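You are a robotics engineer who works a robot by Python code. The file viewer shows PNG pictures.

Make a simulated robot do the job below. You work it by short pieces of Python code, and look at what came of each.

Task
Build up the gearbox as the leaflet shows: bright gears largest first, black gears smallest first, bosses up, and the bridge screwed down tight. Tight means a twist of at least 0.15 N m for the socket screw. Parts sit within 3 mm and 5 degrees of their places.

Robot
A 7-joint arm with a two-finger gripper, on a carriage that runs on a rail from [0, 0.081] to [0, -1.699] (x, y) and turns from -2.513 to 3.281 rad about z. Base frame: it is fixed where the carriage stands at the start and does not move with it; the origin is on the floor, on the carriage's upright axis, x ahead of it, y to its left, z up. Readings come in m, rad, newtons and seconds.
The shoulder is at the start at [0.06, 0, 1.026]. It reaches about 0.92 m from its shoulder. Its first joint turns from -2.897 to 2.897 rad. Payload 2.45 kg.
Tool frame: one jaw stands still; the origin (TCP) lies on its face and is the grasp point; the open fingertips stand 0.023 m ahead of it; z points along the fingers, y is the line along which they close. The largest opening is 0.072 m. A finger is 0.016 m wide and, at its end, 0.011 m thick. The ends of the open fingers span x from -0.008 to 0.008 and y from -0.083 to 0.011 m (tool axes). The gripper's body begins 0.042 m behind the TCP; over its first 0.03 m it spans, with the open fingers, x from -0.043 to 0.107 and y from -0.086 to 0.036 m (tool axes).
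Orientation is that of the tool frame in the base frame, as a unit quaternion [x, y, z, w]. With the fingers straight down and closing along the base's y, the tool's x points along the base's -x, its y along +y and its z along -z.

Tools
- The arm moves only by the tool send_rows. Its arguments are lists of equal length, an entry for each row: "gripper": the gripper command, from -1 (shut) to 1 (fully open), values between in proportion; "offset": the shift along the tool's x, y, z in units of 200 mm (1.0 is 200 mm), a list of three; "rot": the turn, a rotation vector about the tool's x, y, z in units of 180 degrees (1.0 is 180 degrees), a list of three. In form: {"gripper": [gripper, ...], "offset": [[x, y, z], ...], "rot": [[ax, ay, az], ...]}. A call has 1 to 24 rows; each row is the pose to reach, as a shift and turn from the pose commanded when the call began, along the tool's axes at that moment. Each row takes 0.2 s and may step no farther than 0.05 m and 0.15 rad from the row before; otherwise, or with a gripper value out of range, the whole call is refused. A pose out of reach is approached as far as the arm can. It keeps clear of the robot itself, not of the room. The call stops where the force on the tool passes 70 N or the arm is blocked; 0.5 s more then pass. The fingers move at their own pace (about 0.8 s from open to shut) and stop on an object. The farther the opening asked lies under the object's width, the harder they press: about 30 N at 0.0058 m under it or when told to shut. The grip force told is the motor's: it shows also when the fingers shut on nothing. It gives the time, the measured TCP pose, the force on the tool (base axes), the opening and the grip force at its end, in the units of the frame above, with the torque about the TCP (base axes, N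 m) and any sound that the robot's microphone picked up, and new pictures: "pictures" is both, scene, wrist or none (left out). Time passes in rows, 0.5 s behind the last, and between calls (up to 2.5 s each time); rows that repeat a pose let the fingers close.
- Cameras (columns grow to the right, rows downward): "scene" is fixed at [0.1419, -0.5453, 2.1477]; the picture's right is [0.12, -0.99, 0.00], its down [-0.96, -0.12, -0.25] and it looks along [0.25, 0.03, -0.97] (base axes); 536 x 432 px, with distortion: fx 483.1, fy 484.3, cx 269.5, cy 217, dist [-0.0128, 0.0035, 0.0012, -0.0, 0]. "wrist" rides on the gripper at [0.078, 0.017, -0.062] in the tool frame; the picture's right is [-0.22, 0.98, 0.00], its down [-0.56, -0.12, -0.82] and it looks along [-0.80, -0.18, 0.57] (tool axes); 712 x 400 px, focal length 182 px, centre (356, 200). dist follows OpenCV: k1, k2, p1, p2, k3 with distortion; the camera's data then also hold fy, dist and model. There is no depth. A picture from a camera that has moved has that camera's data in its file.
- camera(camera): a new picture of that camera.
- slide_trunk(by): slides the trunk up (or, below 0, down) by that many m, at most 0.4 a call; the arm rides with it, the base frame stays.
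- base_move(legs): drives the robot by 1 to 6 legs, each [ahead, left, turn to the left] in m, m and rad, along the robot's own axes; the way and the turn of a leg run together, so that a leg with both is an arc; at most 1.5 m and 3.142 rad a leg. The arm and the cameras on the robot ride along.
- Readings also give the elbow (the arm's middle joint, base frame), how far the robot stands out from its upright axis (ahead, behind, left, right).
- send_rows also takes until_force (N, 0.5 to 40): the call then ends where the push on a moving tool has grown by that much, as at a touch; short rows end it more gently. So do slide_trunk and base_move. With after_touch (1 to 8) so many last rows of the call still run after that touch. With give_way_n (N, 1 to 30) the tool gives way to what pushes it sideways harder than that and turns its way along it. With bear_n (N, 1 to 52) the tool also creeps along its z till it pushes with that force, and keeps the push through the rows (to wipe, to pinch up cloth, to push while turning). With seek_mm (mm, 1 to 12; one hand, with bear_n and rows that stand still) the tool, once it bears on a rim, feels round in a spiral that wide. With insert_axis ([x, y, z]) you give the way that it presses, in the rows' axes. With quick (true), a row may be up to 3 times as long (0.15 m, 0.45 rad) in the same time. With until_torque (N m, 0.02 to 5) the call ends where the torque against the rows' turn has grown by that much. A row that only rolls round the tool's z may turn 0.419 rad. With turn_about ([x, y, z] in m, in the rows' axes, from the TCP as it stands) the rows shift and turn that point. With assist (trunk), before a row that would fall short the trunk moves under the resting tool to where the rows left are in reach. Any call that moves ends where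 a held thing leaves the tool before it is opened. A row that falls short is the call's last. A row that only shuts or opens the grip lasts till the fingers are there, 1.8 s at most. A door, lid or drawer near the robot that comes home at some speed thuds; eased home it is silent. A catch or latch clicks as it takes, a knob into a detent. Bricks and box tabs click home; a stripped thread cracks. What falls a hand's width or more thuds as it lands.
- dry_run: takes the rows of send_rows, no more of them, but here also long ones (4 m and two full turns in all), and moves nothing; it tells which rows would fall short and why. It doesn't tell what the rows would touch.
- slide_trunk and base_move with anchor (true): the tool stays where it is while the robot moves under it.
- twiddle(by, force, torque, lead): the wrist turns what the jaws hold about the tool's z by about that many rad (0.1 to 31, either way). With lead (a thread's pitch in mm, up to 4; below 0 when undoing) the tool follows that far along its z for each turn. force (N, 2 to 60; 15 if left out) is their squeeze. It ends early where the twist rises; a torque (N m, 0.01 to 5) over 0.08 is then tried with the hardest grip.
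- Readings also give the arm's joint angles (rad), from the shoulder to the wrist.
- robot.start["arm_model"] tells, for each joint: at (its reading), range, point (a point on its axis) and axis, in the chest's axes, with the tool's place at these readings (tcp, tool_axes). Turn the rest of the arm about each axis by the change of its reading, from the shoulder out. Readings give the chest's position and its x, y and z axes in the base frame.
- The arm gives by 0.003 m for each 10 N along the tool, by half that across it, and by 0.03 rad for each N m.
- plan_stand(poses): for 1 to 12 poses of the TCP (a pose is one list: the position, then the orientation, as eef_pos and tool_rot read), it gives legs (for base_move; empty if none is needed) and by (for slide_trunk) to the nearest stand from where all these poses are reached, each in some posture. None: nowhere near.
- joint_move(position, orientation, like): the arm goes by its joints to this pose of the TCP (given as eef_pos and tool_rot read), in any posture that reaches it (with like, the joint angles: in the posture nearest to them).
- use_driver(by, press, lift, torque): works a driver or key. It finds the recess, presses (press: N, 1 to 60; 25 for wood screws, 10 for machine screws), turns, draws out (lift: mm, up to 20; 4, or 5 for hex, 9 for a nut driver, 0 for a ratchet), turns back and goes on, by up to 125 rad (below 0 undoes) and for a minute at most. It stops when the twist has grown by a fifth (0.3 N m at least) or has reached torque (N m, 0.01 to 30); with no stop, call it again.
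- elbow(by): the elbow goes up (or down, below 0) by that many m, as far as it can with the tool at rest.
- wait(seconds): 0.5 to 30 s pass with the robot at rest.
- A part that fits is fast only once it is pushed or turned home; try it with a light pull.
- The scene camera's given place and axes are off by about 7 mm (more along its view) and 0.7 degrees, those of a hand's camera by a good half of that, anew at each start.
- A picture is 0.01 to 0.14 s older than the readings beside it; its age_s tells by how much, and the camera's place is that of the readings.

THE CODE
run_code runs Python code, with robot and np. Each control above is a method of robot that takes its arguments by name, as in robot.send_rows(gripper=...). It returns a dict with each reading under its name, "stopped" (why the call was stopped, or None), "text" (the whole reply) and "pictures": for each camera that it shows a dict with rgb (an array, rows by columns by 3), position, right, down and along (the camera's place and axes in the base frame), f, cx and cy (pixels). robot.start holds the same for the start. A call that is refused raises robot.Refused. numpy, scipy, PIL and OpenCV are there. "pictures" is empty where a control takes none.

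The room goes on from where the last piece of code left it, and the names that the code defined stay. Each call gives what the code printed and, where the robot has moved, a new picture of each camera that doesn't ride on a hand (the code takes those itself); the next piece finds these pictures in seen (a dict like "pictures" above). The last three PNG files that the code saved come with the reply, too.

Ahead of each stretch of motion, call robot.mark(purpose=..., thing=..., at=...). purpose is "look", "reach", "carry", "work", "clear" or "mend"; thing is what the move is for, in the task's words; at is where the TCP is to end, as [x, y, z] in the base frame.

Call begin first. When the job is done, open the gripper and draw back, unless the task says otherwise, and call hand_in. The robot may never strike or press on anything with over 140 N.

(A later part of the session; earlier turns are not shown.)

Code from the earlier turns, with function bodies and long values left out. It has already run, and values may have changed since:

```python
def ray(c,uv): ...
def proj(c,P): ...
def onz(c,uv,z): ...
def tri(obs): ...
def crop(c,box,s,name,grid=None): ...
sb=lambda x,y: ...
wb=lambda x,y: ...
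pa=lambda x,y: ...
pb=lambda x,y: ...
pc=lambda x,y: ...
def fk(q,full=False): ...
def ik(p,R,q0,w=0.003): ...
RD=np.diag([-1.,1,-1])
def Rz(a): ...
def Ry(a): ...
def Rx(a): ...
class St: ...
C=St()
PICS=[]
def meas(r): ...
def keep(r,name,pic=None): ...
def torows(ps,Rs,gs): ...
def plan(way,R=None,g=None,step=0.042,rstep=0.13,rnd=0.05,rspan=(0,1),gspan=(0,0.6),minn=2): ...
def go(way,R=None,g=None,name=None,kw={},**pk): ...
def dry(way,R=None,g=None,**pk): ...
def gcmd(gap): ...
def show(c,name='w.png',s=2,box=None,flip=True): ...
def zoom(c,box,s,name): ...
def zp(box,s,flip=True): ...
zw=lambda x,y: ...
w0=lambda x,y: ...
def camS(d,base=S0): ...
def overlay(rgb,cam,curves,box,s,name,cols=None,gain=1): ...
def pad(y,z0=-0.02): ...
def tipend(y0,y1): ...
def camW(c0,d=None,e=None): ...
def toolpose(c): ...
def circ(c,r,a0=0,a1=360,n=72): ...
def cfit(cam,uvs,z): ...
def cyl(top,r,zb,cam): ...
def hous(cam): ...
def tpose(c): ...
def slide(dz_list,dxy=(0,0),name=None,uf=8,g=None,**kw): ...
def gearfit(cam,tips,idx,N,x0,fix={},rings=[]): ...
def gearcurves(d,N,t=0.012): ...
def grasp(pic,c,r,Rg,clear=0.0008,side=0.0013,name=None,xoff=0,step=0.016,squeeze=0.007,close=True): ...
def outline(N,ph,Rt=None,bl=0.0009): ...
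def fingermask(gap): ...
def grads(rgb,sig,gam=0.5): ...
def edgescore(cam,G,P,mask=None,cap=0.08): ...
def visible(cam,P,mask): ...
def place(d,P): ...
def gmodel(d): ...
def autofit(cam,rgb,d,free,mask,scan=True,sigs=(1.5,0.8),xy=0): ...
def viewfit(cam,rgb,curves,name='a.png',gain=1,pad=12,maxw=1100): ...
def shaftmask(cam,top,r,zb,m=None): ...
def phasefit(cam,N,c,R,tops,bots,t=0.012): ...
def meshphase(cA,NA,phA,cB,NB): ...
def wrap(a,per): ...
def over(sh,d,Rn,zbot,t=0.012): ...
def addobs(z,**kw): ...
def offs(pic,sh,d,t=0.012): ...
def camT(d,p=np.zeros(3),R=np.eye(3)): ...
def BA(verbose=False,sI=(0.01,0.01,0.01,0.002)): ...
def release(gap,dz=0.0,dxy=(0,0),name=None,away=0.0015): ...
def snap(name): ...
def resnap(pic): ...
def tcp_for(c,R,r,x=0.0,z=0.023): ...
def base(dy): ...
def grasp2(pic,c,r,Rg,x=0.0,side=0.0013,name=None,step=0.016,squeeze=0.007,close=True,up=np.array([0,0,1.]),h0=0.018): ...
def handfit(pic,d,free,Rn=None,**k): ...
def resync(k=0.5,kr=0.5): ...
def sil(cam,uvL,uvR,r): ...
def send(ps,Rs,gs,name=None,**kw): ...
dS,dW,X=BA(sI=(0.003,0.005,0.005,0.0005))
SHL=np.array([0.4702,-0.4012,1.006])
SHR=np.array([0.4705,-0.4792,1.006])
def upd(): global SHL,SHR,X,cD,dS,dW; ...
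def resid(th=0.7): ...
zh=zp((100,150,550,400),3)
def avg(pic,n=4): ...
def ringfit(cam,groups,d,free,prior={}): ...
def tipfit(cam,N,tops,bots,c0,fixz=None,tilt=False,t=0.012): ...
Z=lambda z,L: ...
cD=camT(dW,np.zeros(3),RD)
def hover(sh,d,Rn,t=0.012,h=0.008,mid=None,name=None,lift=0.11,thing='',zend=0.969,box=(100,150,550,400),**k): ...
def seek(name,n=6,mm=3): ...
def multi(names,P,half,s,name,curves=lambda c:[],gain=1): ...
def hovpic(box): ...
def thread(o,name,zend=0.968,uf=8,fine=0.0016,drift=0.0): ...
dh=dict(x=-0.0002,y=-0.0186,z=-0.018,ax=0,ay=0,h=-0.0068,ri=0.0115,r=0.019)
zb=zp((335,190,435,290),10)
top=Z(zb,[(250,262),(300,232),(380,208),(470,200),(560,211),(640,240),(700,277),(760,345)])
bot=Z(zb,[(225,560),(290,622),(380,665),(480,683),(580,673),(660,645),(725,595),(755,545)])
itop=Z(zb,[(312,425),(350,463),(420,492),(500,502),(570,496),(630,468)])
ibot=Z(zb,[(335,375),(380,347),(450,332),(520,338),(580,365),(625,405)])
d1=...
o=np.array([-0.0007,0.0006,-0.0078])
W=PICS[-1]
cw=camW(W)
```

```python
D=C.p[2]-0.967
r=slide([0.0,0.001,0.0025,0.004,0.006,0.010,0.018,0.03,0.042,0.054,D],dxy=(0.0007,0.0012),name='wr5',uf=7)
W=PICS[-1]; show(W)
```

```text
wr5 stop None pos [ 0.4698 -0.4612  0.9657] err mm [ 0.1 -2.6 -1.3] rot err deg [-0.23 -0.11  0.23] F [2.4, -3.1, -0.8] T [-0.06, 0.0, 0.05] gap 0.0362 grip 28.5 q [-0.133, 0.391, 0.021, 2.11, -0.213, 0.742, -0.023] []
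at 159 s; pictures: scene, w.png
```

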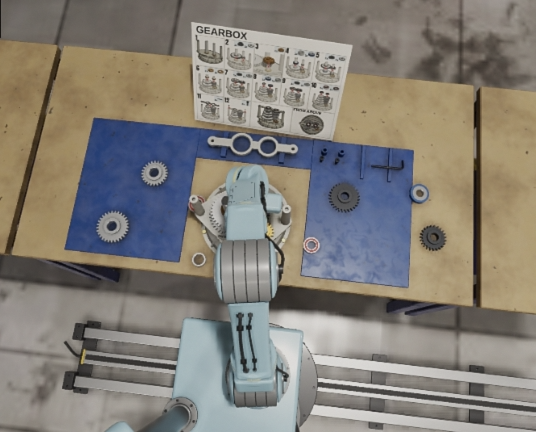

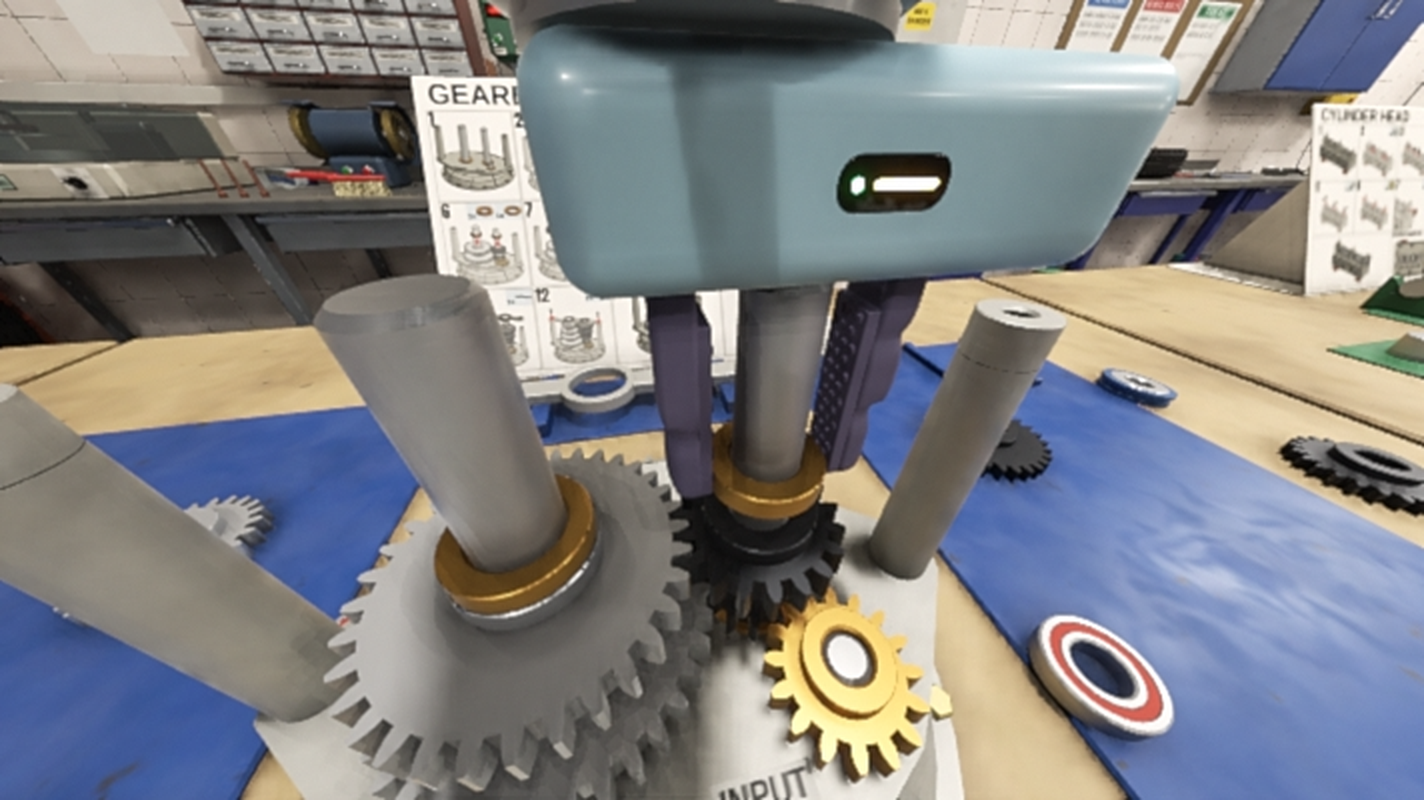

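```python
robot.mark(purpose='clear',thing='small brass washer',at=[0.4697,-0.4575,1.05])
r=release(0.050,name='wr6',away=0.0012)
W=PICS[-1]; avg(W,2); show(W)
zoom(W,(200,180,480,400),4,'b.png')
```

```text
wr6 stop None pos [ 0.4712 -0.4585  0.9669] err mm [ 1.5 -1.1 -0.1] rot err deg [ 0.    0.23 -0.23] F [0.2, -0.3, 1.1] T [-0.01, -0.02, 0.01] gap 0.0501 grip 0.1 q [-0.133, 0.394, 0.023, 2.11, -0.206, 0.744, -0.019] []
[]
at 160 s; pictures: scene, w.png, b.png
```

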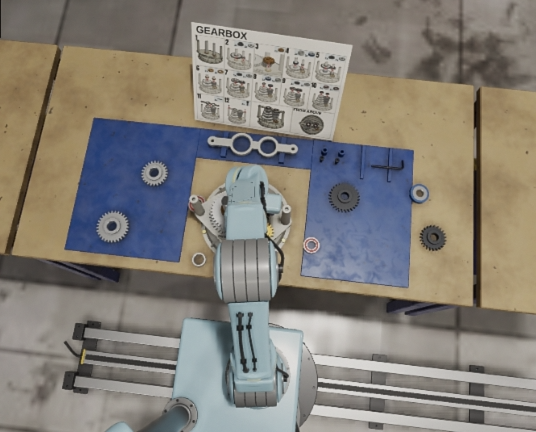

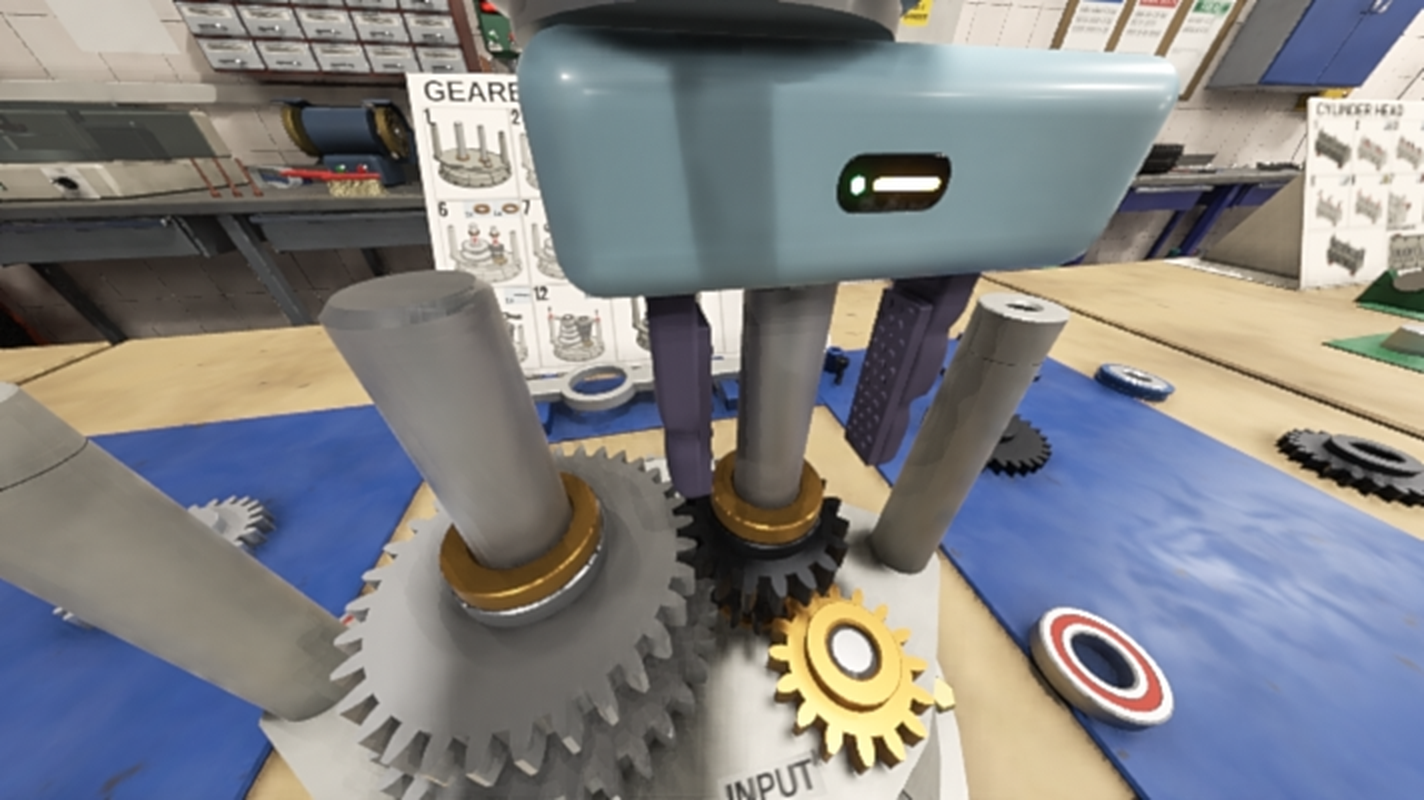

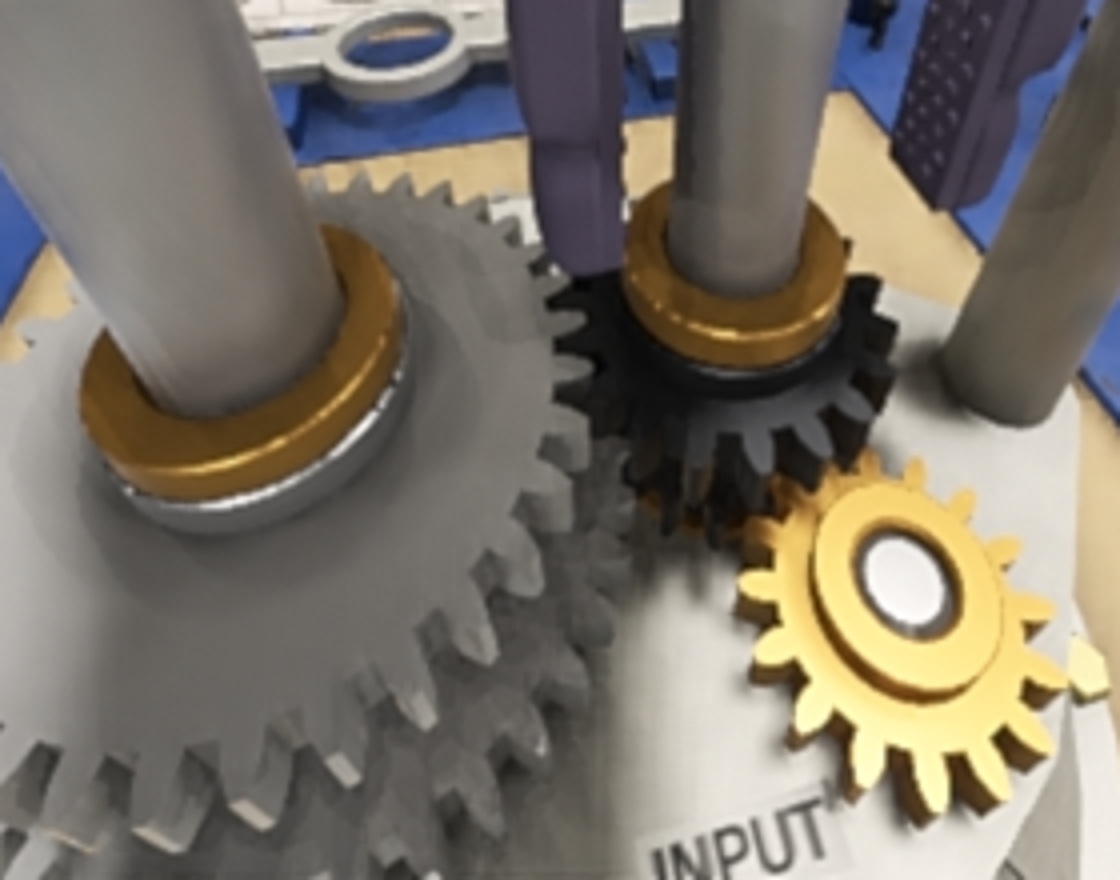

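```python
K3=np.array([0.478,-0.969,0.834])
tg=np.array([K3[0]-0.002,K3[1]+0.023,0.900])
robot.mark(purpose='reach',thing='third black gear',at=[0.478,-0.948,0.858])
r=go([C.p+[0,0,0.105],[0.472,-0.70,1.06],tg+[0,0,0.05],tg],RD,gcmd(0.050),name='k3a',rnd=0.06)
W=PICS[-1]; avg(W,3); show(W); cw=camW(W)
d0=dict(x=K3[0],y=K3[1],z=0.833,N=24,ph=0,rb=0.0197,hb=0.007,ri=0.0115)
z=viewfit(cw,W['rgb'],gmodel(d0)[1:]+[circ(K3,0.04)],'a.png',gain=1.8,pad=20)
```

```text
k3a stop None pos [ 0.4763 -0.9469  0.8985] err mm [ 0.3 -0.9 -1.5] rot err deg [ 0.11  0.23 -0.23] F [0.4, -0.8, 0.7] T [0.0, 0.03, -0.03] gap 0.0501 grip 0.1 q [0.731, 0.843, -0.115, 1.463, -0.148, 0.986, -1.136] []
a.png (311, 210, 454, 343) 6
at 164 s; pictures: scene, w.png, a.png
```

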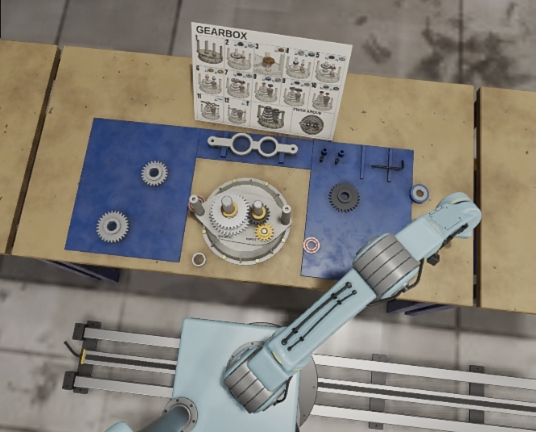

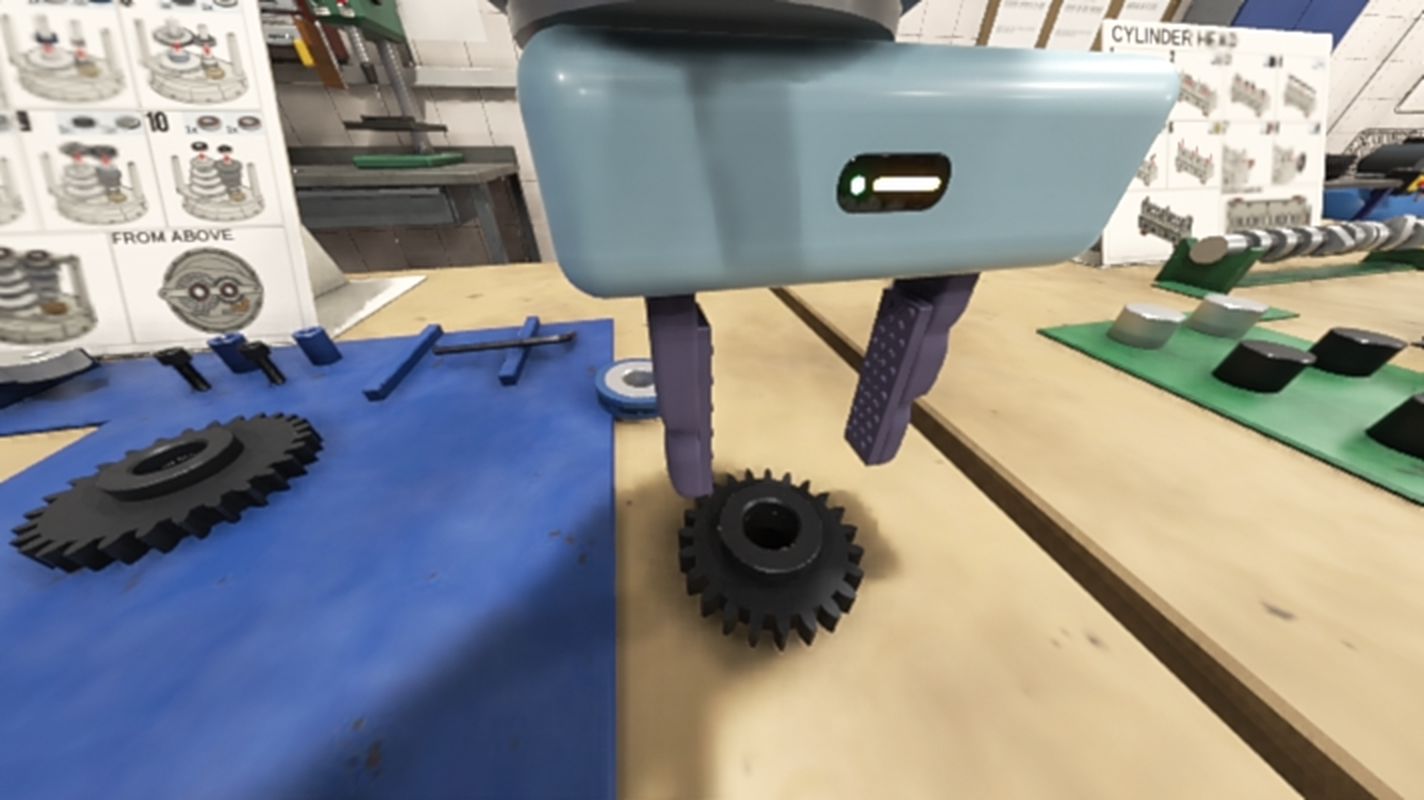

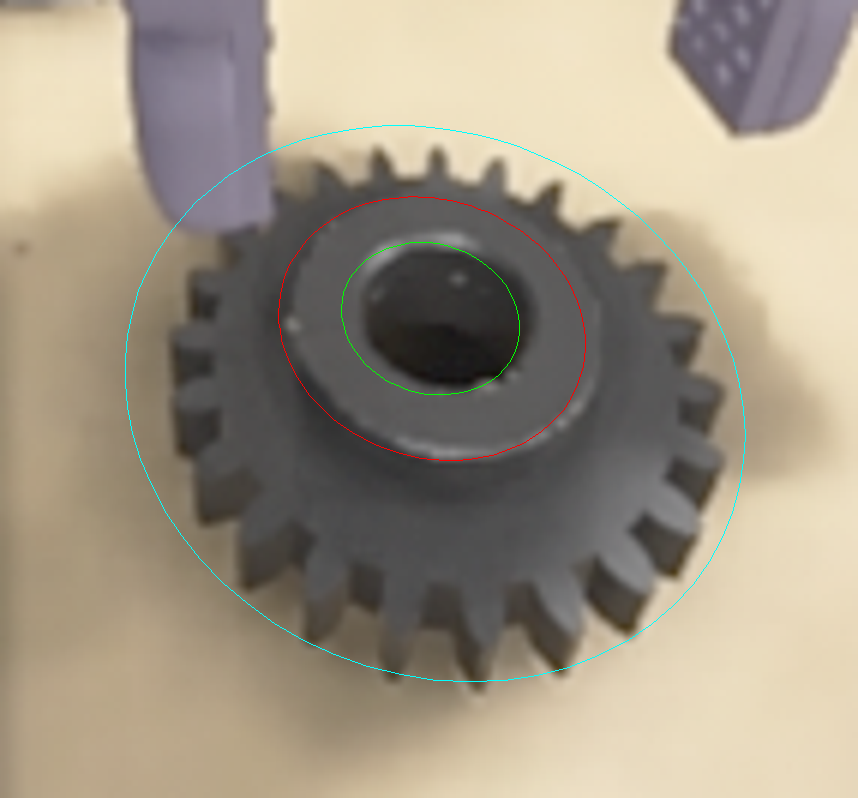

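```python
tops=Z(z,[(378,148),(438,147),(500,158),(560,183),(618,217),(667,263),(703,320),(722,387),(722,460),(696,530),(646,590),(570,630),(482,645),(393,632),(310,595),(243,540),(197,472),(173,403),(172,335),(190,275)])
bots=Z(z,[(478,690),(393,682),(562,676),(632,634),(312,645)])
for N in (22,23,24): dk=tipfit(cw,N,tops,bots,[0.479,-0.971,0.834])
dK3=tipfit(cw,23,tops,bots,[0.479,-0.971,0.834]); dK3.update(rb=0.0197,hb=0.007,ri=0.0115)
tipfit(cw,23,tops,bots,[0.479,-0.971,0.834],tilt=True)
z=viewfit(cw,W['rgb'],gmodel(dK3),'a.png',gain=1.8,pad=10)
```

```text
{'x': 0.4756, 'y': -0.9711, 'z': 0.8341, 'ph': 0.0618, 'ax': -0.0, 'ay': -0.0, 'N': 22.0, 'R': 0.0351} rms 1.47
{'x': 0.4786, 'y': -0.9713, 'z': 0.8316, 'ph': -0.0617, 'ax': -0.0, 'ay': -0.0, 'N': 23.0, 'R': 0.0366} rms 0.37
{'x': 0.4817, 'y': -0.9719, 'z': 0.8288, 'ph': 0.0769, 'ax': 0.0, 'ay': -0.0, 'N': 24.0, 'R': 0.0381} rms 1.47
{'x': 0.4786, 'y': -0.9713, 'z': 0.8316, 'ph': -0.0617, 'ax': -0.0, 'ay': -0.0, 'N': 23.0, 'R': 0.0366} rms 0.37
{'x': 0.4788, 'y': -0.9714, 'z': 0.8311, 'ph': -0.0691, 'ax': -0.0279, 'ay': -0.0015, 'N': 23.0, 'R': 0.0366} rms 0.27
a.png (328, 224, 441, 326) 8
at 164 s; pictures: a.png
```

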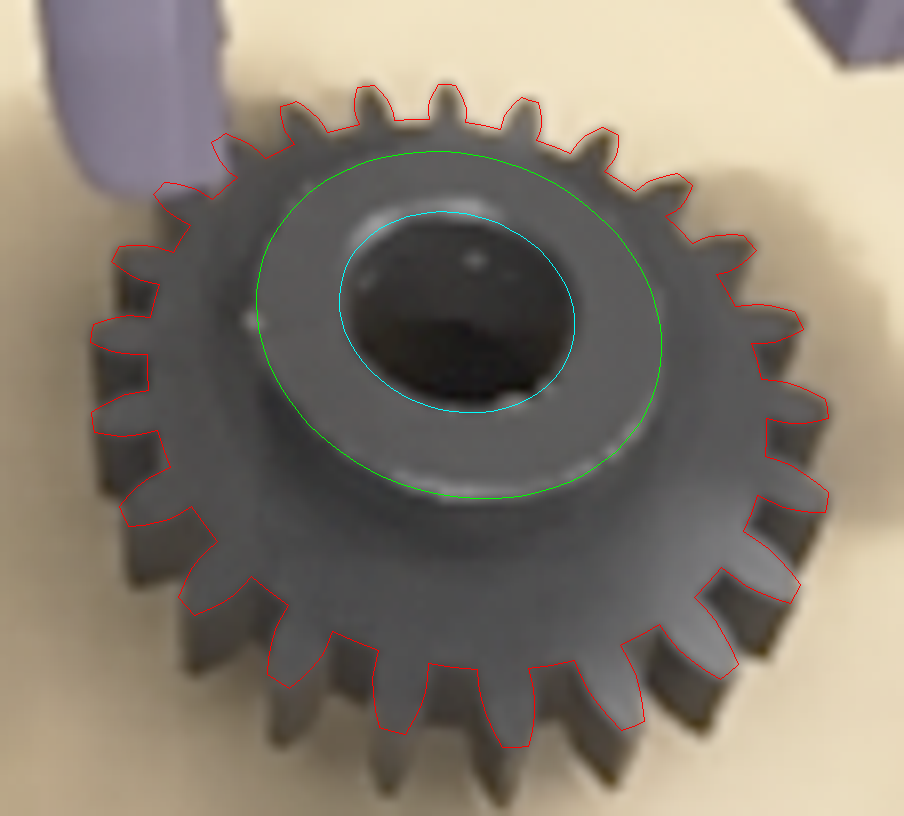

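```python
c=np.array([0.4781,-0.9713,0.8346])
r=grasp2(W,c,0.0200,RD,name='k3b',side=0.0015)
W=PICS[-1]; avg(W,3)
d0=dict(x=0,y=-0.0195,z=-0.0245,N=23,ph=dK3['ph'],rb=0.0197,hb=0.007,ri=0.0115)
z=viewfit(cD,W['rgb'],gmodel(d0),'a.png',gain=1.8,pad=12)
```

```text
k3b stop None pos [ 0.477  -0.9514  0.8577] err mm [-1.  -1.3 -0.8] rot err deg [ 0.    0.23 -0.11] F [0.4, -0.1, 0.4] T [0.02, -0.03, -0.03] gap 0.0393 grip 29.0 q [0.742, 0.913, -0.106, 1.457, -0.124, 0.909, -1.121] []
a.png (315, 188, 454, 298) 7
at 166 s; pictures: scene, a.png
```

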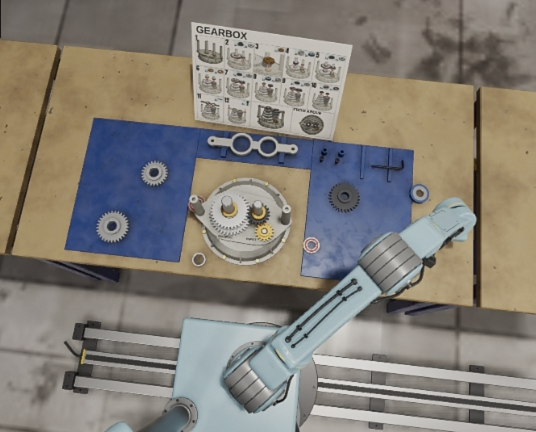

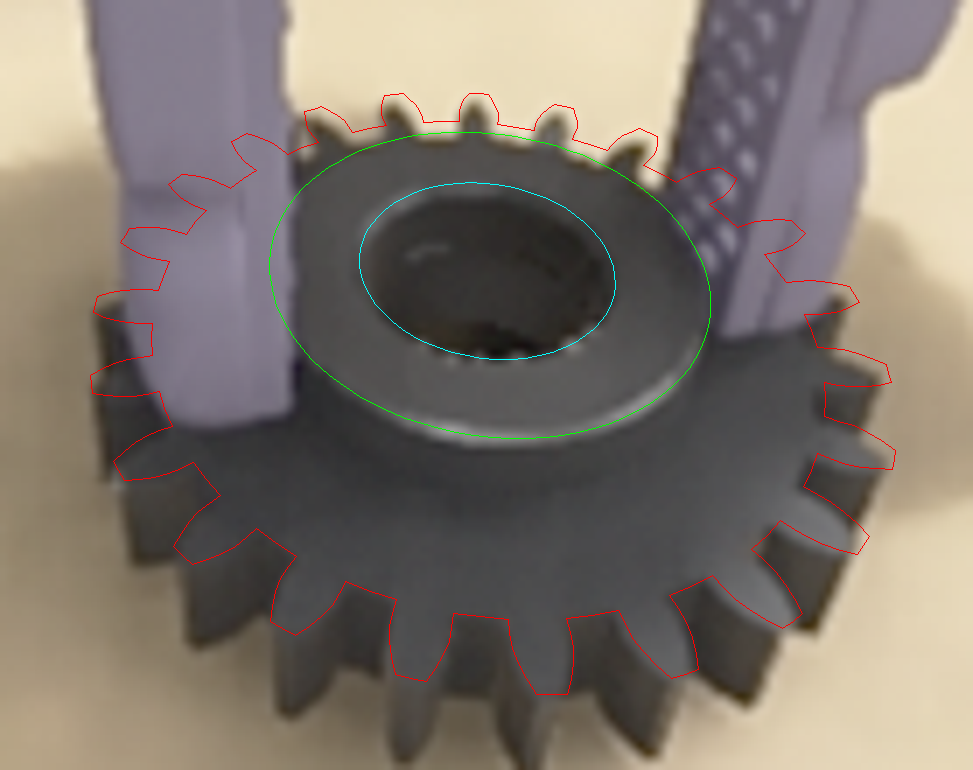

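```python
tops=Z(z,[(310,118),(390,104),(476,103),(557,115),(641,142),(843,298),(879,378),(886,462),(857,548),(787,623),(682,676),(548,694),(412,680),(283,632),(183,562),(119,480),(95,392),(97,312)])
dh=tipfit(cD,23,tops,[],[0,-0.0195,-0.0255],tilt=True); dh2=tipfit(cD,23,tops,[],[0,-0.0195,-0.0255])
dh.update(rb=0.0203,hb=0.007,ri=0.0115)
z=viewfit(cD,W['rgb'],gmodel(dh),'a.png',gain=1.8,pad=12)
```

```text
{'x': 0.0009, 'y': -0.0196, 'z': -0.0263, 'ph': -0.0552, 'ax': 0.0012, 'ay': 0.0068, 'N': 23.0, 'R': 0.0366} rms 0.17
{'x': 0.001, 'y': -0.0197, 'z': -0.0265, 'ph': -0.0549, 'ax': 0.0, 'ay': 0.0, 'N': 23.0, 'R': 0.0366} rms 0.21
a.png (315, 190, 453, 298) 7
at 166 s; pictures: a.png
```

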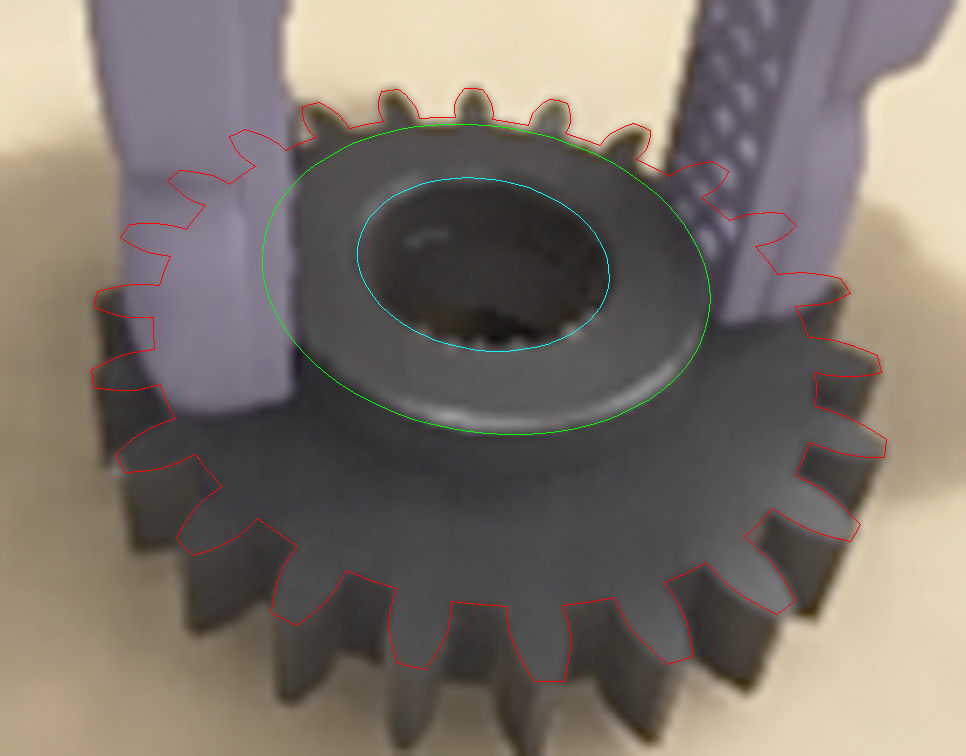

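```python
dh=dict(x=0.0004,y=-0.0196,z=-0.0257,ph=-0.055,N=23,R=0.0366,rb=0.0203,hb=0.007,ri=0.0115,ax=0,ay=0)
W=hover(SHR+[0,0.0003,0],dh,RD,t=0.012,h=0.008,name='k3c',lift=0.13,mid=[0.473,-0.68,1.075],thing='third black gear')
z=viewfit(cD,W['rgb'],gmodel(dh),'b.png',gain=1.8,pad=25)
```

```text
k3c stop None pos [ 0.4696 -0.4583  1.05  ] err mm [ 0.5  0.7 -2.3] rot err deg [ 0.23  0.23 -0.23] F [-0.3, 0.7, -3.1] T [0.04, -0.03, -0.04] gap 0.0393 grip 29.8 q [-0.103, 0.257, 0.056, 2.002, -0.291, 1.037, -0.103] []
b.png (302, 176, 466, 312) 6
at 170 s; pictures: scene, a.png, b.png
```

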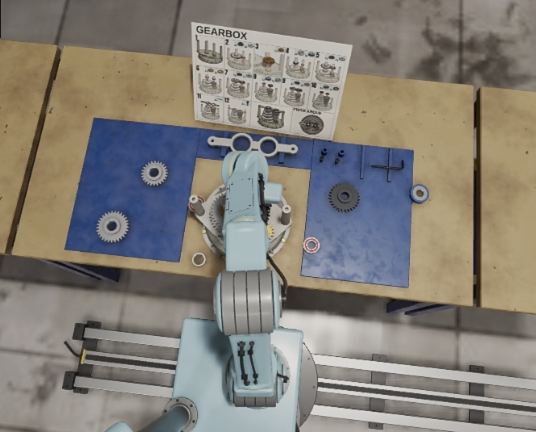

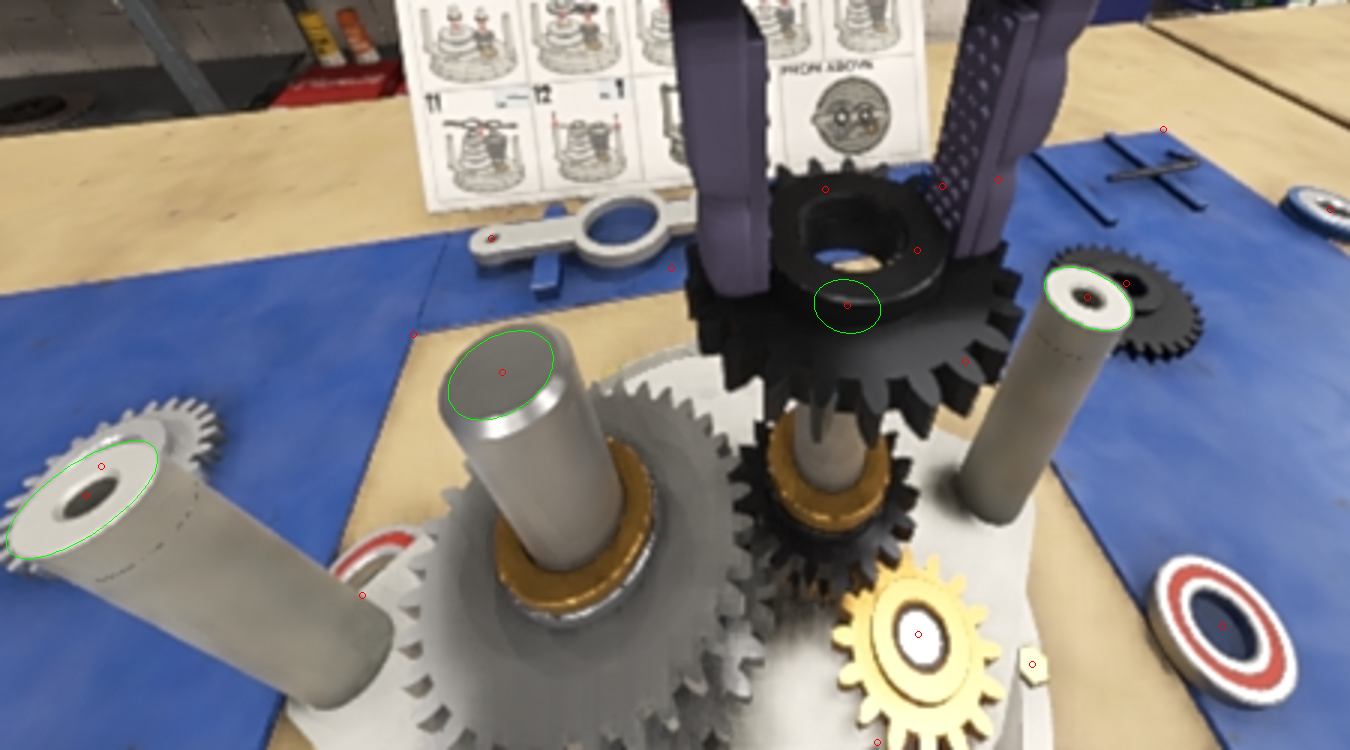

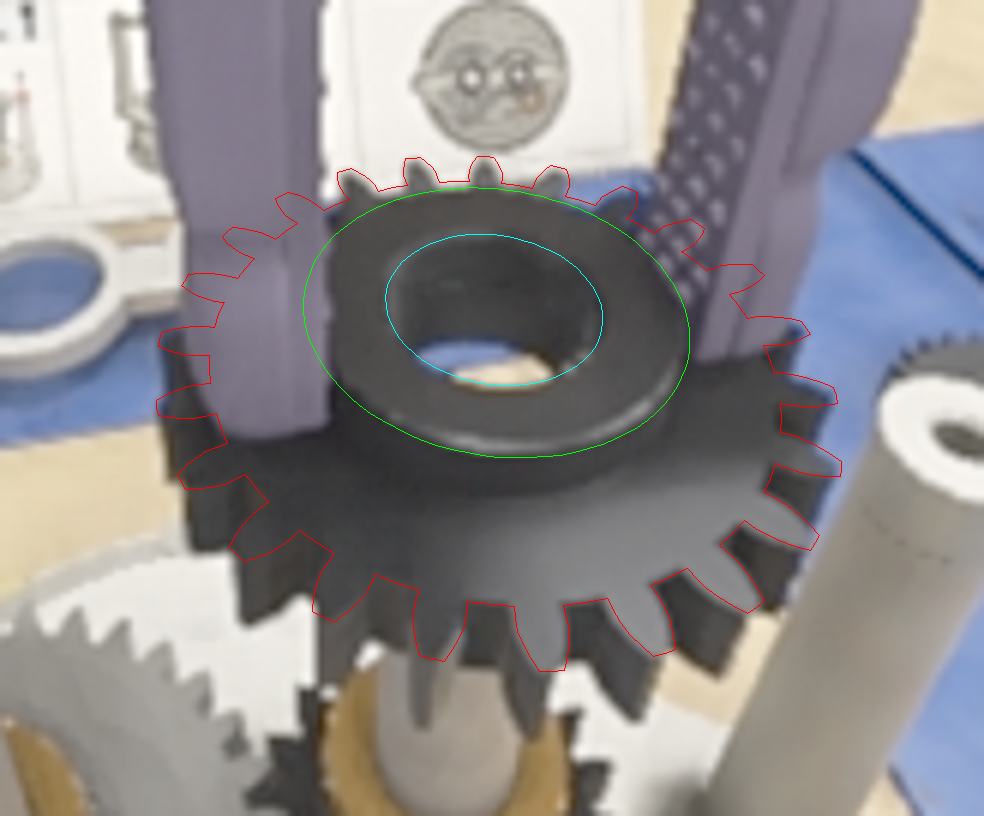

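```python
addobs(zh,postL=(90,497),postR=(1088,298),shL=(502,374),pin=(919,636),redR=(1222,628),bolt4=(1033,666),brL=(492,238),matL_in=(413,334),K4=(1127,283))
upd(); o=offs(W,SHR,dh); print(C.p,tpose(W)[0])
```

```text
scene [-0.0008 -0.0056  0.0124  0.0037  0.0033 -0.0113] -0.00016836036676343957 wrist [ 0.0012 -0.0009 -0.0009 -0.0051  0.0011 -0.0096 -0.0003  0.0006 -0.0023 -0.0001  0.0009] [0.0005 0.0004 0.0006 0.0013 0.002  0.0011 0.0018 0.0029 0.0037 0.0004] rms 0.7272885026702107 cost 126.0350372532397
{'shR': array([ 0.47  , -0.4793,  1.0063]), 'shL': array([ 0.4688, -0.4006,  1.0069]), 'postL': array([ 0.4697, -0.3147,  0.9908]), 'postR': array([ 0.4698, -0.5516,  0.9904])} [ 0.4694 -0.4009  1.0066] [ 0.4694 -0.4789  1.0066]
part underside [ 0.4698 -0.478   1.0134] shaft [ 0.4694 -0.4789  1.0066] shift mm [-0.3 -0.9 -6.8] e [0.0002 0.0001 0.0004 0.0002 0.0005 0.0007]
[ 0.4691 -0.459   1.0523] [ 0.4695 -0.4585  1.0512]
at 170 s; pictures: none, as the robot has not moved
```

```python
r=thread(np.array([0.0003,-0.0001,-0.0068]),'k3d',zend=0.971,uf=8)
W=PICS[-1]; show(W)
```

```text
k3d stop stopped in row 15: the force on the tool changed by as much as was asked; the commanded pose now lies on the row's line, as far along as the tool got pos [ 0.4698 -0.4597  0.974 ] err mm [ 0.4 -0.6  3. ] rot err deg [ 0.23  0.23 -0.23] F [0.0, 2.7, -1.7] T [0.06, 0.02, -0.02] gap 0.0393 grip 28.7 q [-0.105, 0.379, 0.051, 2.105, -0.223, 0.768, -0.019] ["stopped in row 15: the force on the tool changed by as much as was asked; the commanded pose now lies on the row's line, as far along as the tool got"]
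at 175 s; pictures: scene, w.png
```

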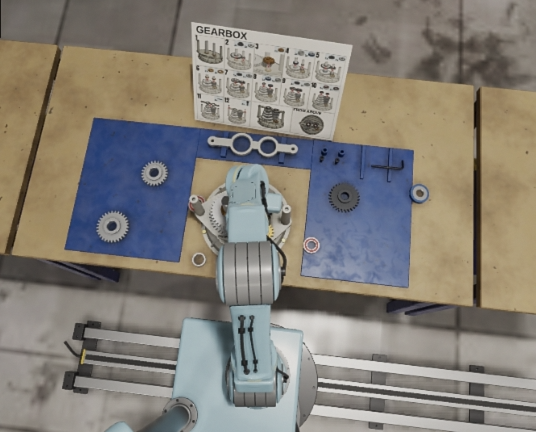

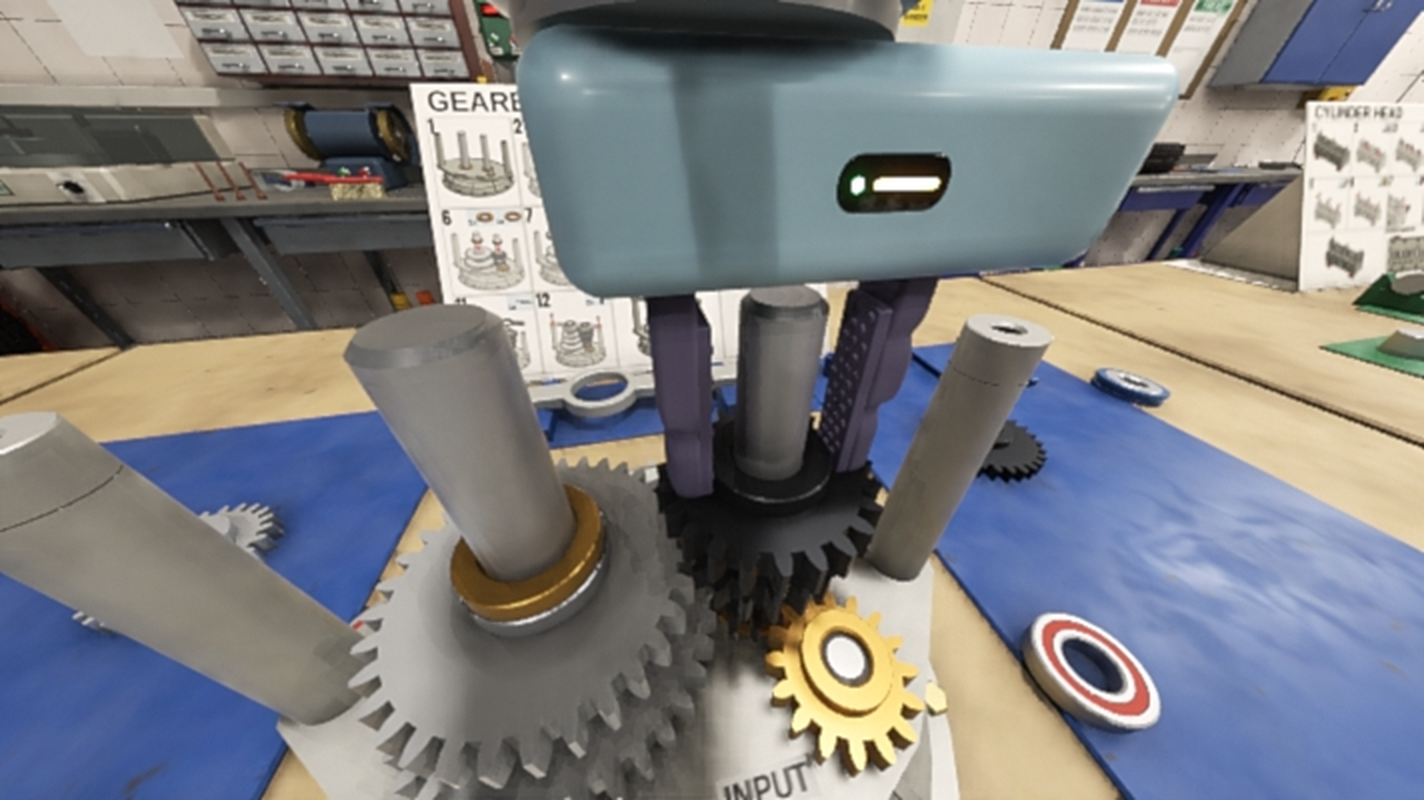

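```python
avg(W,3); cw=camW(W)
cur=[circ([*SHL[:2],zz],0.0215) for zz in (0.925,0.9315,0.937)]+[circ([*SHL[:2],0.918],0.0516)]
z=viewfit(cw,W['rgb'],cur,'a.png',gain=1.3,pad=10)
zoom(W,(310,190,470,340),6,'b.png')
overlay(W['rgb'],cw,[circ([*SHR[:2],0.918],0.0306)],(310,190,470,340),6,'b.png',gain=2.2)
```

```text
a.png (165, 219, 356, 400) 4
at 175 s; pictures: a.png, b.png
```

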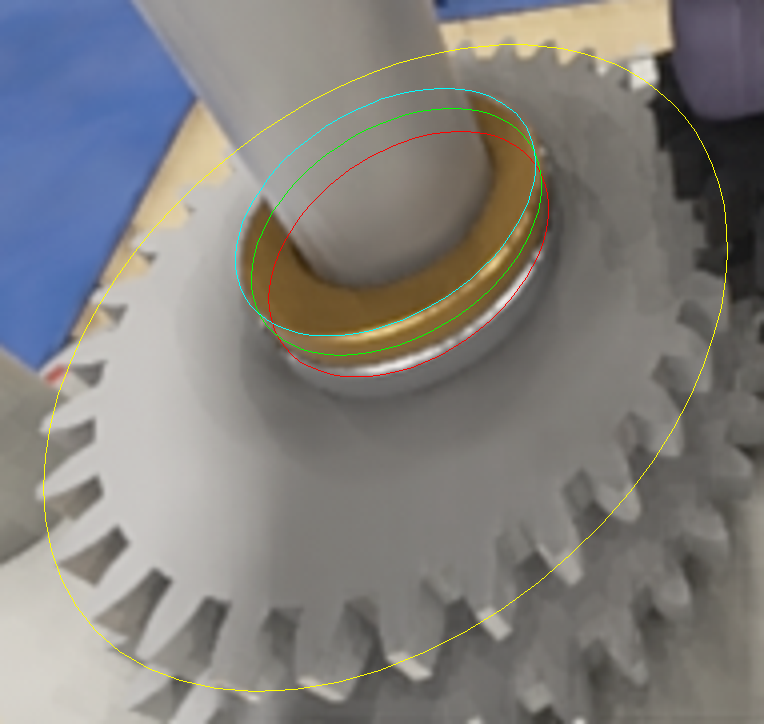

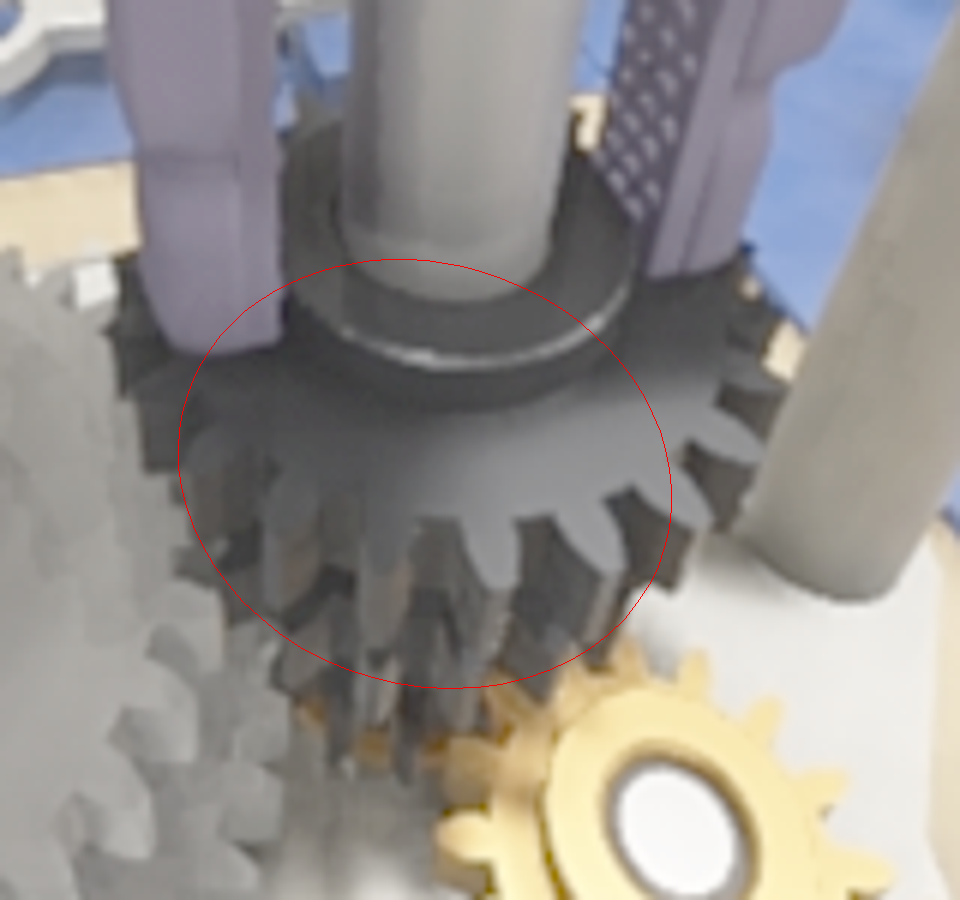

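```python
robot.mark(purpose='clear',thing='third black gear',at=[0.4694,-0.456,1.06])
r=release(0.052,name='k3e',away=0.003)
W=PICS[-1]; avg(W,3); cw=camW(W)
d0=dict(x=SHR[0],y=SHR[1],z=0.9483,ph=-0.055,N=23,R=0.0366,rb=0.0203,hb=0.007)
z=viewfit(cw,W['rgb'],gmodel(d0),'a.png',gain=2.2,pad=12)
zoom(W,(310,190,470,340),6,'b.png')
```

```text
k3e stop None pos [ 0.4708 -0.4572  0.9738] err mm [ 1.4 -1.1 -0.2] rot err deg [ 0.23  0.23 -0.23] F [0.3, 0.6, 0.2] T [-0.01, 0.0, -0.02] gap 0.052 grip 0.0 q [-0.11, 0.38, 0.051, 2.101, -0.225, 0.77, -0.014] []
[]
a.png (319, 189, 458, 299) 7
at 176 s; pictures: scene, a.png, b.png
```

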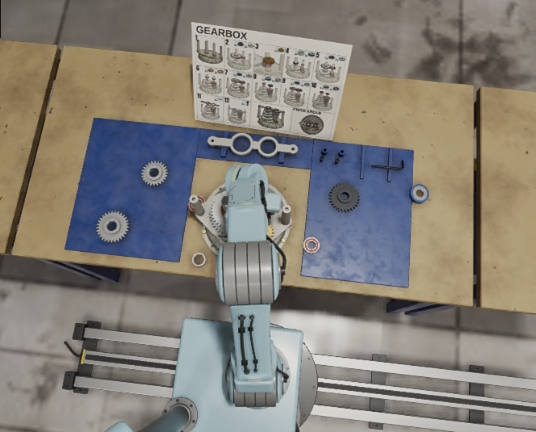

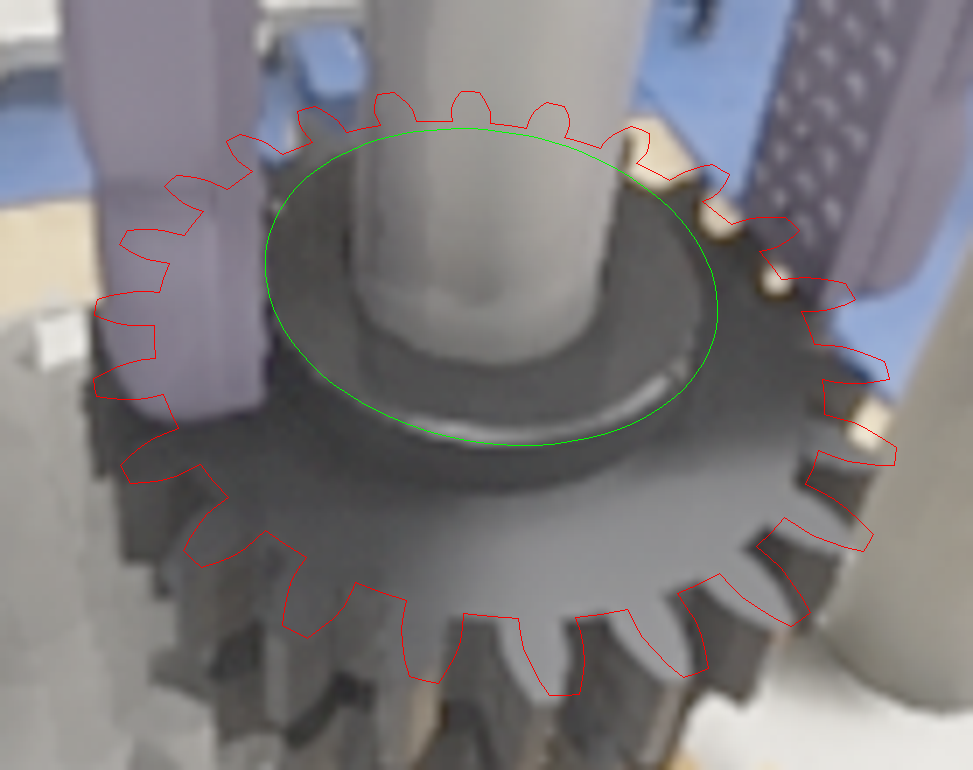

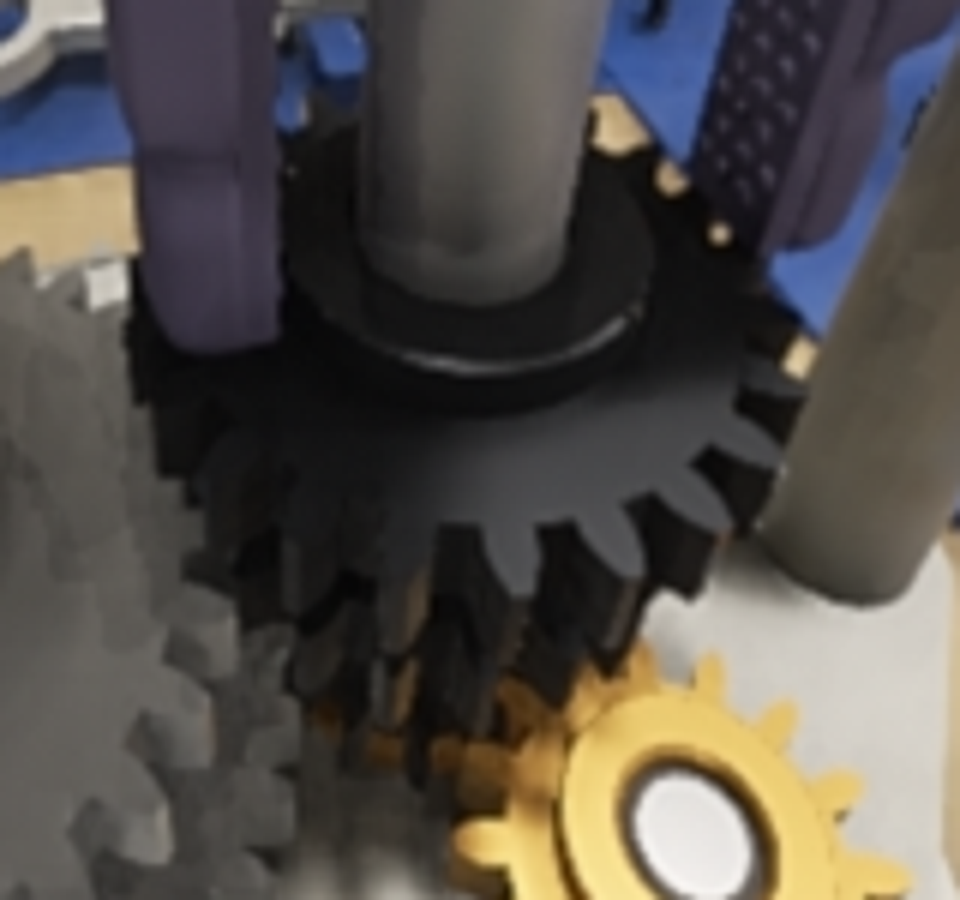

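```python
tops=Z(z,[(545,700),(678,679),(783,622),(852,549),(878,460),(408,686),(283,632),(175,562),(92,392),(92,318)])
gK3=tipfit(cw,23,tops,[],[SHR[0],SHR[1],0.948])
z=viewfit(cw,W['rgb'],gmodel(gK3),'b.png',gain=2.2,pad=12)
B3=X['B3'].copy(); print(B3)
tg=np.array([B3[0]-0.002,B3[1]+0.026,0.905])
robot.mark(purpose='reach',thing='third bright gear',at=[0.4085,-0.044,0.862])
r=go([C.p+[0,0,0.10],[0.45,-0.24,1.06],tg+[0,0,0.05],tg],RD,gcmd(0.056),name='b3a',rnd=0.06)
W=PICS[-1]; avg(W,3); show(W); cw=camW(W)
d0=dict(x=B3[0],y=B3[1],z=0.836,N=29,ph=0,rb=0.0226,hb=0.007,ri=0.014)
dB3=autofit(cw,W['rgb'],d0,['x','y','z','ph'],fingermask(W['gap']),scan=True,xy=2)
z=viewfit(cw,W['rgb'],gmodel(dB3),'a.png',pad=14)
```

```text
{'x': 0.4701, 'y': -0.4782, 'z': 0.9469, 'ph': -0.0589, 'ax': -0.0, 'ay': 0.0, 'N': 23.0, 'R': 0.0366} rms 0.38
b.png (318, 190, 456, 300) 7
[ 0.4084 -0.0672  0.8432]
b3a stop None pos [ 0.4074 -0.0409  0.9058] err mm [1.  0.3 0.8] rot err deg [ 0.11  0.11 -0.11] F [-0.5, -0.4, 0.3] T [0.01, 0.02, -0.02] gap 0.0557 grip 0.2 q [-0.853, 0.829, 0.147, 1.468, -0.407, 0.995, 0.789] []
{'x': 0.4078, 'y': -0.0672, 'z': 0.8377, 'N': 29.0, 'ph': 0.0194, 'rb': 0.0226, 'hb': 0.007, 'ri': 0.014}
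a.png (315, 214, 461, 350) 6
at 179 s; pictures: scene, b.png, w.png, a.png
```

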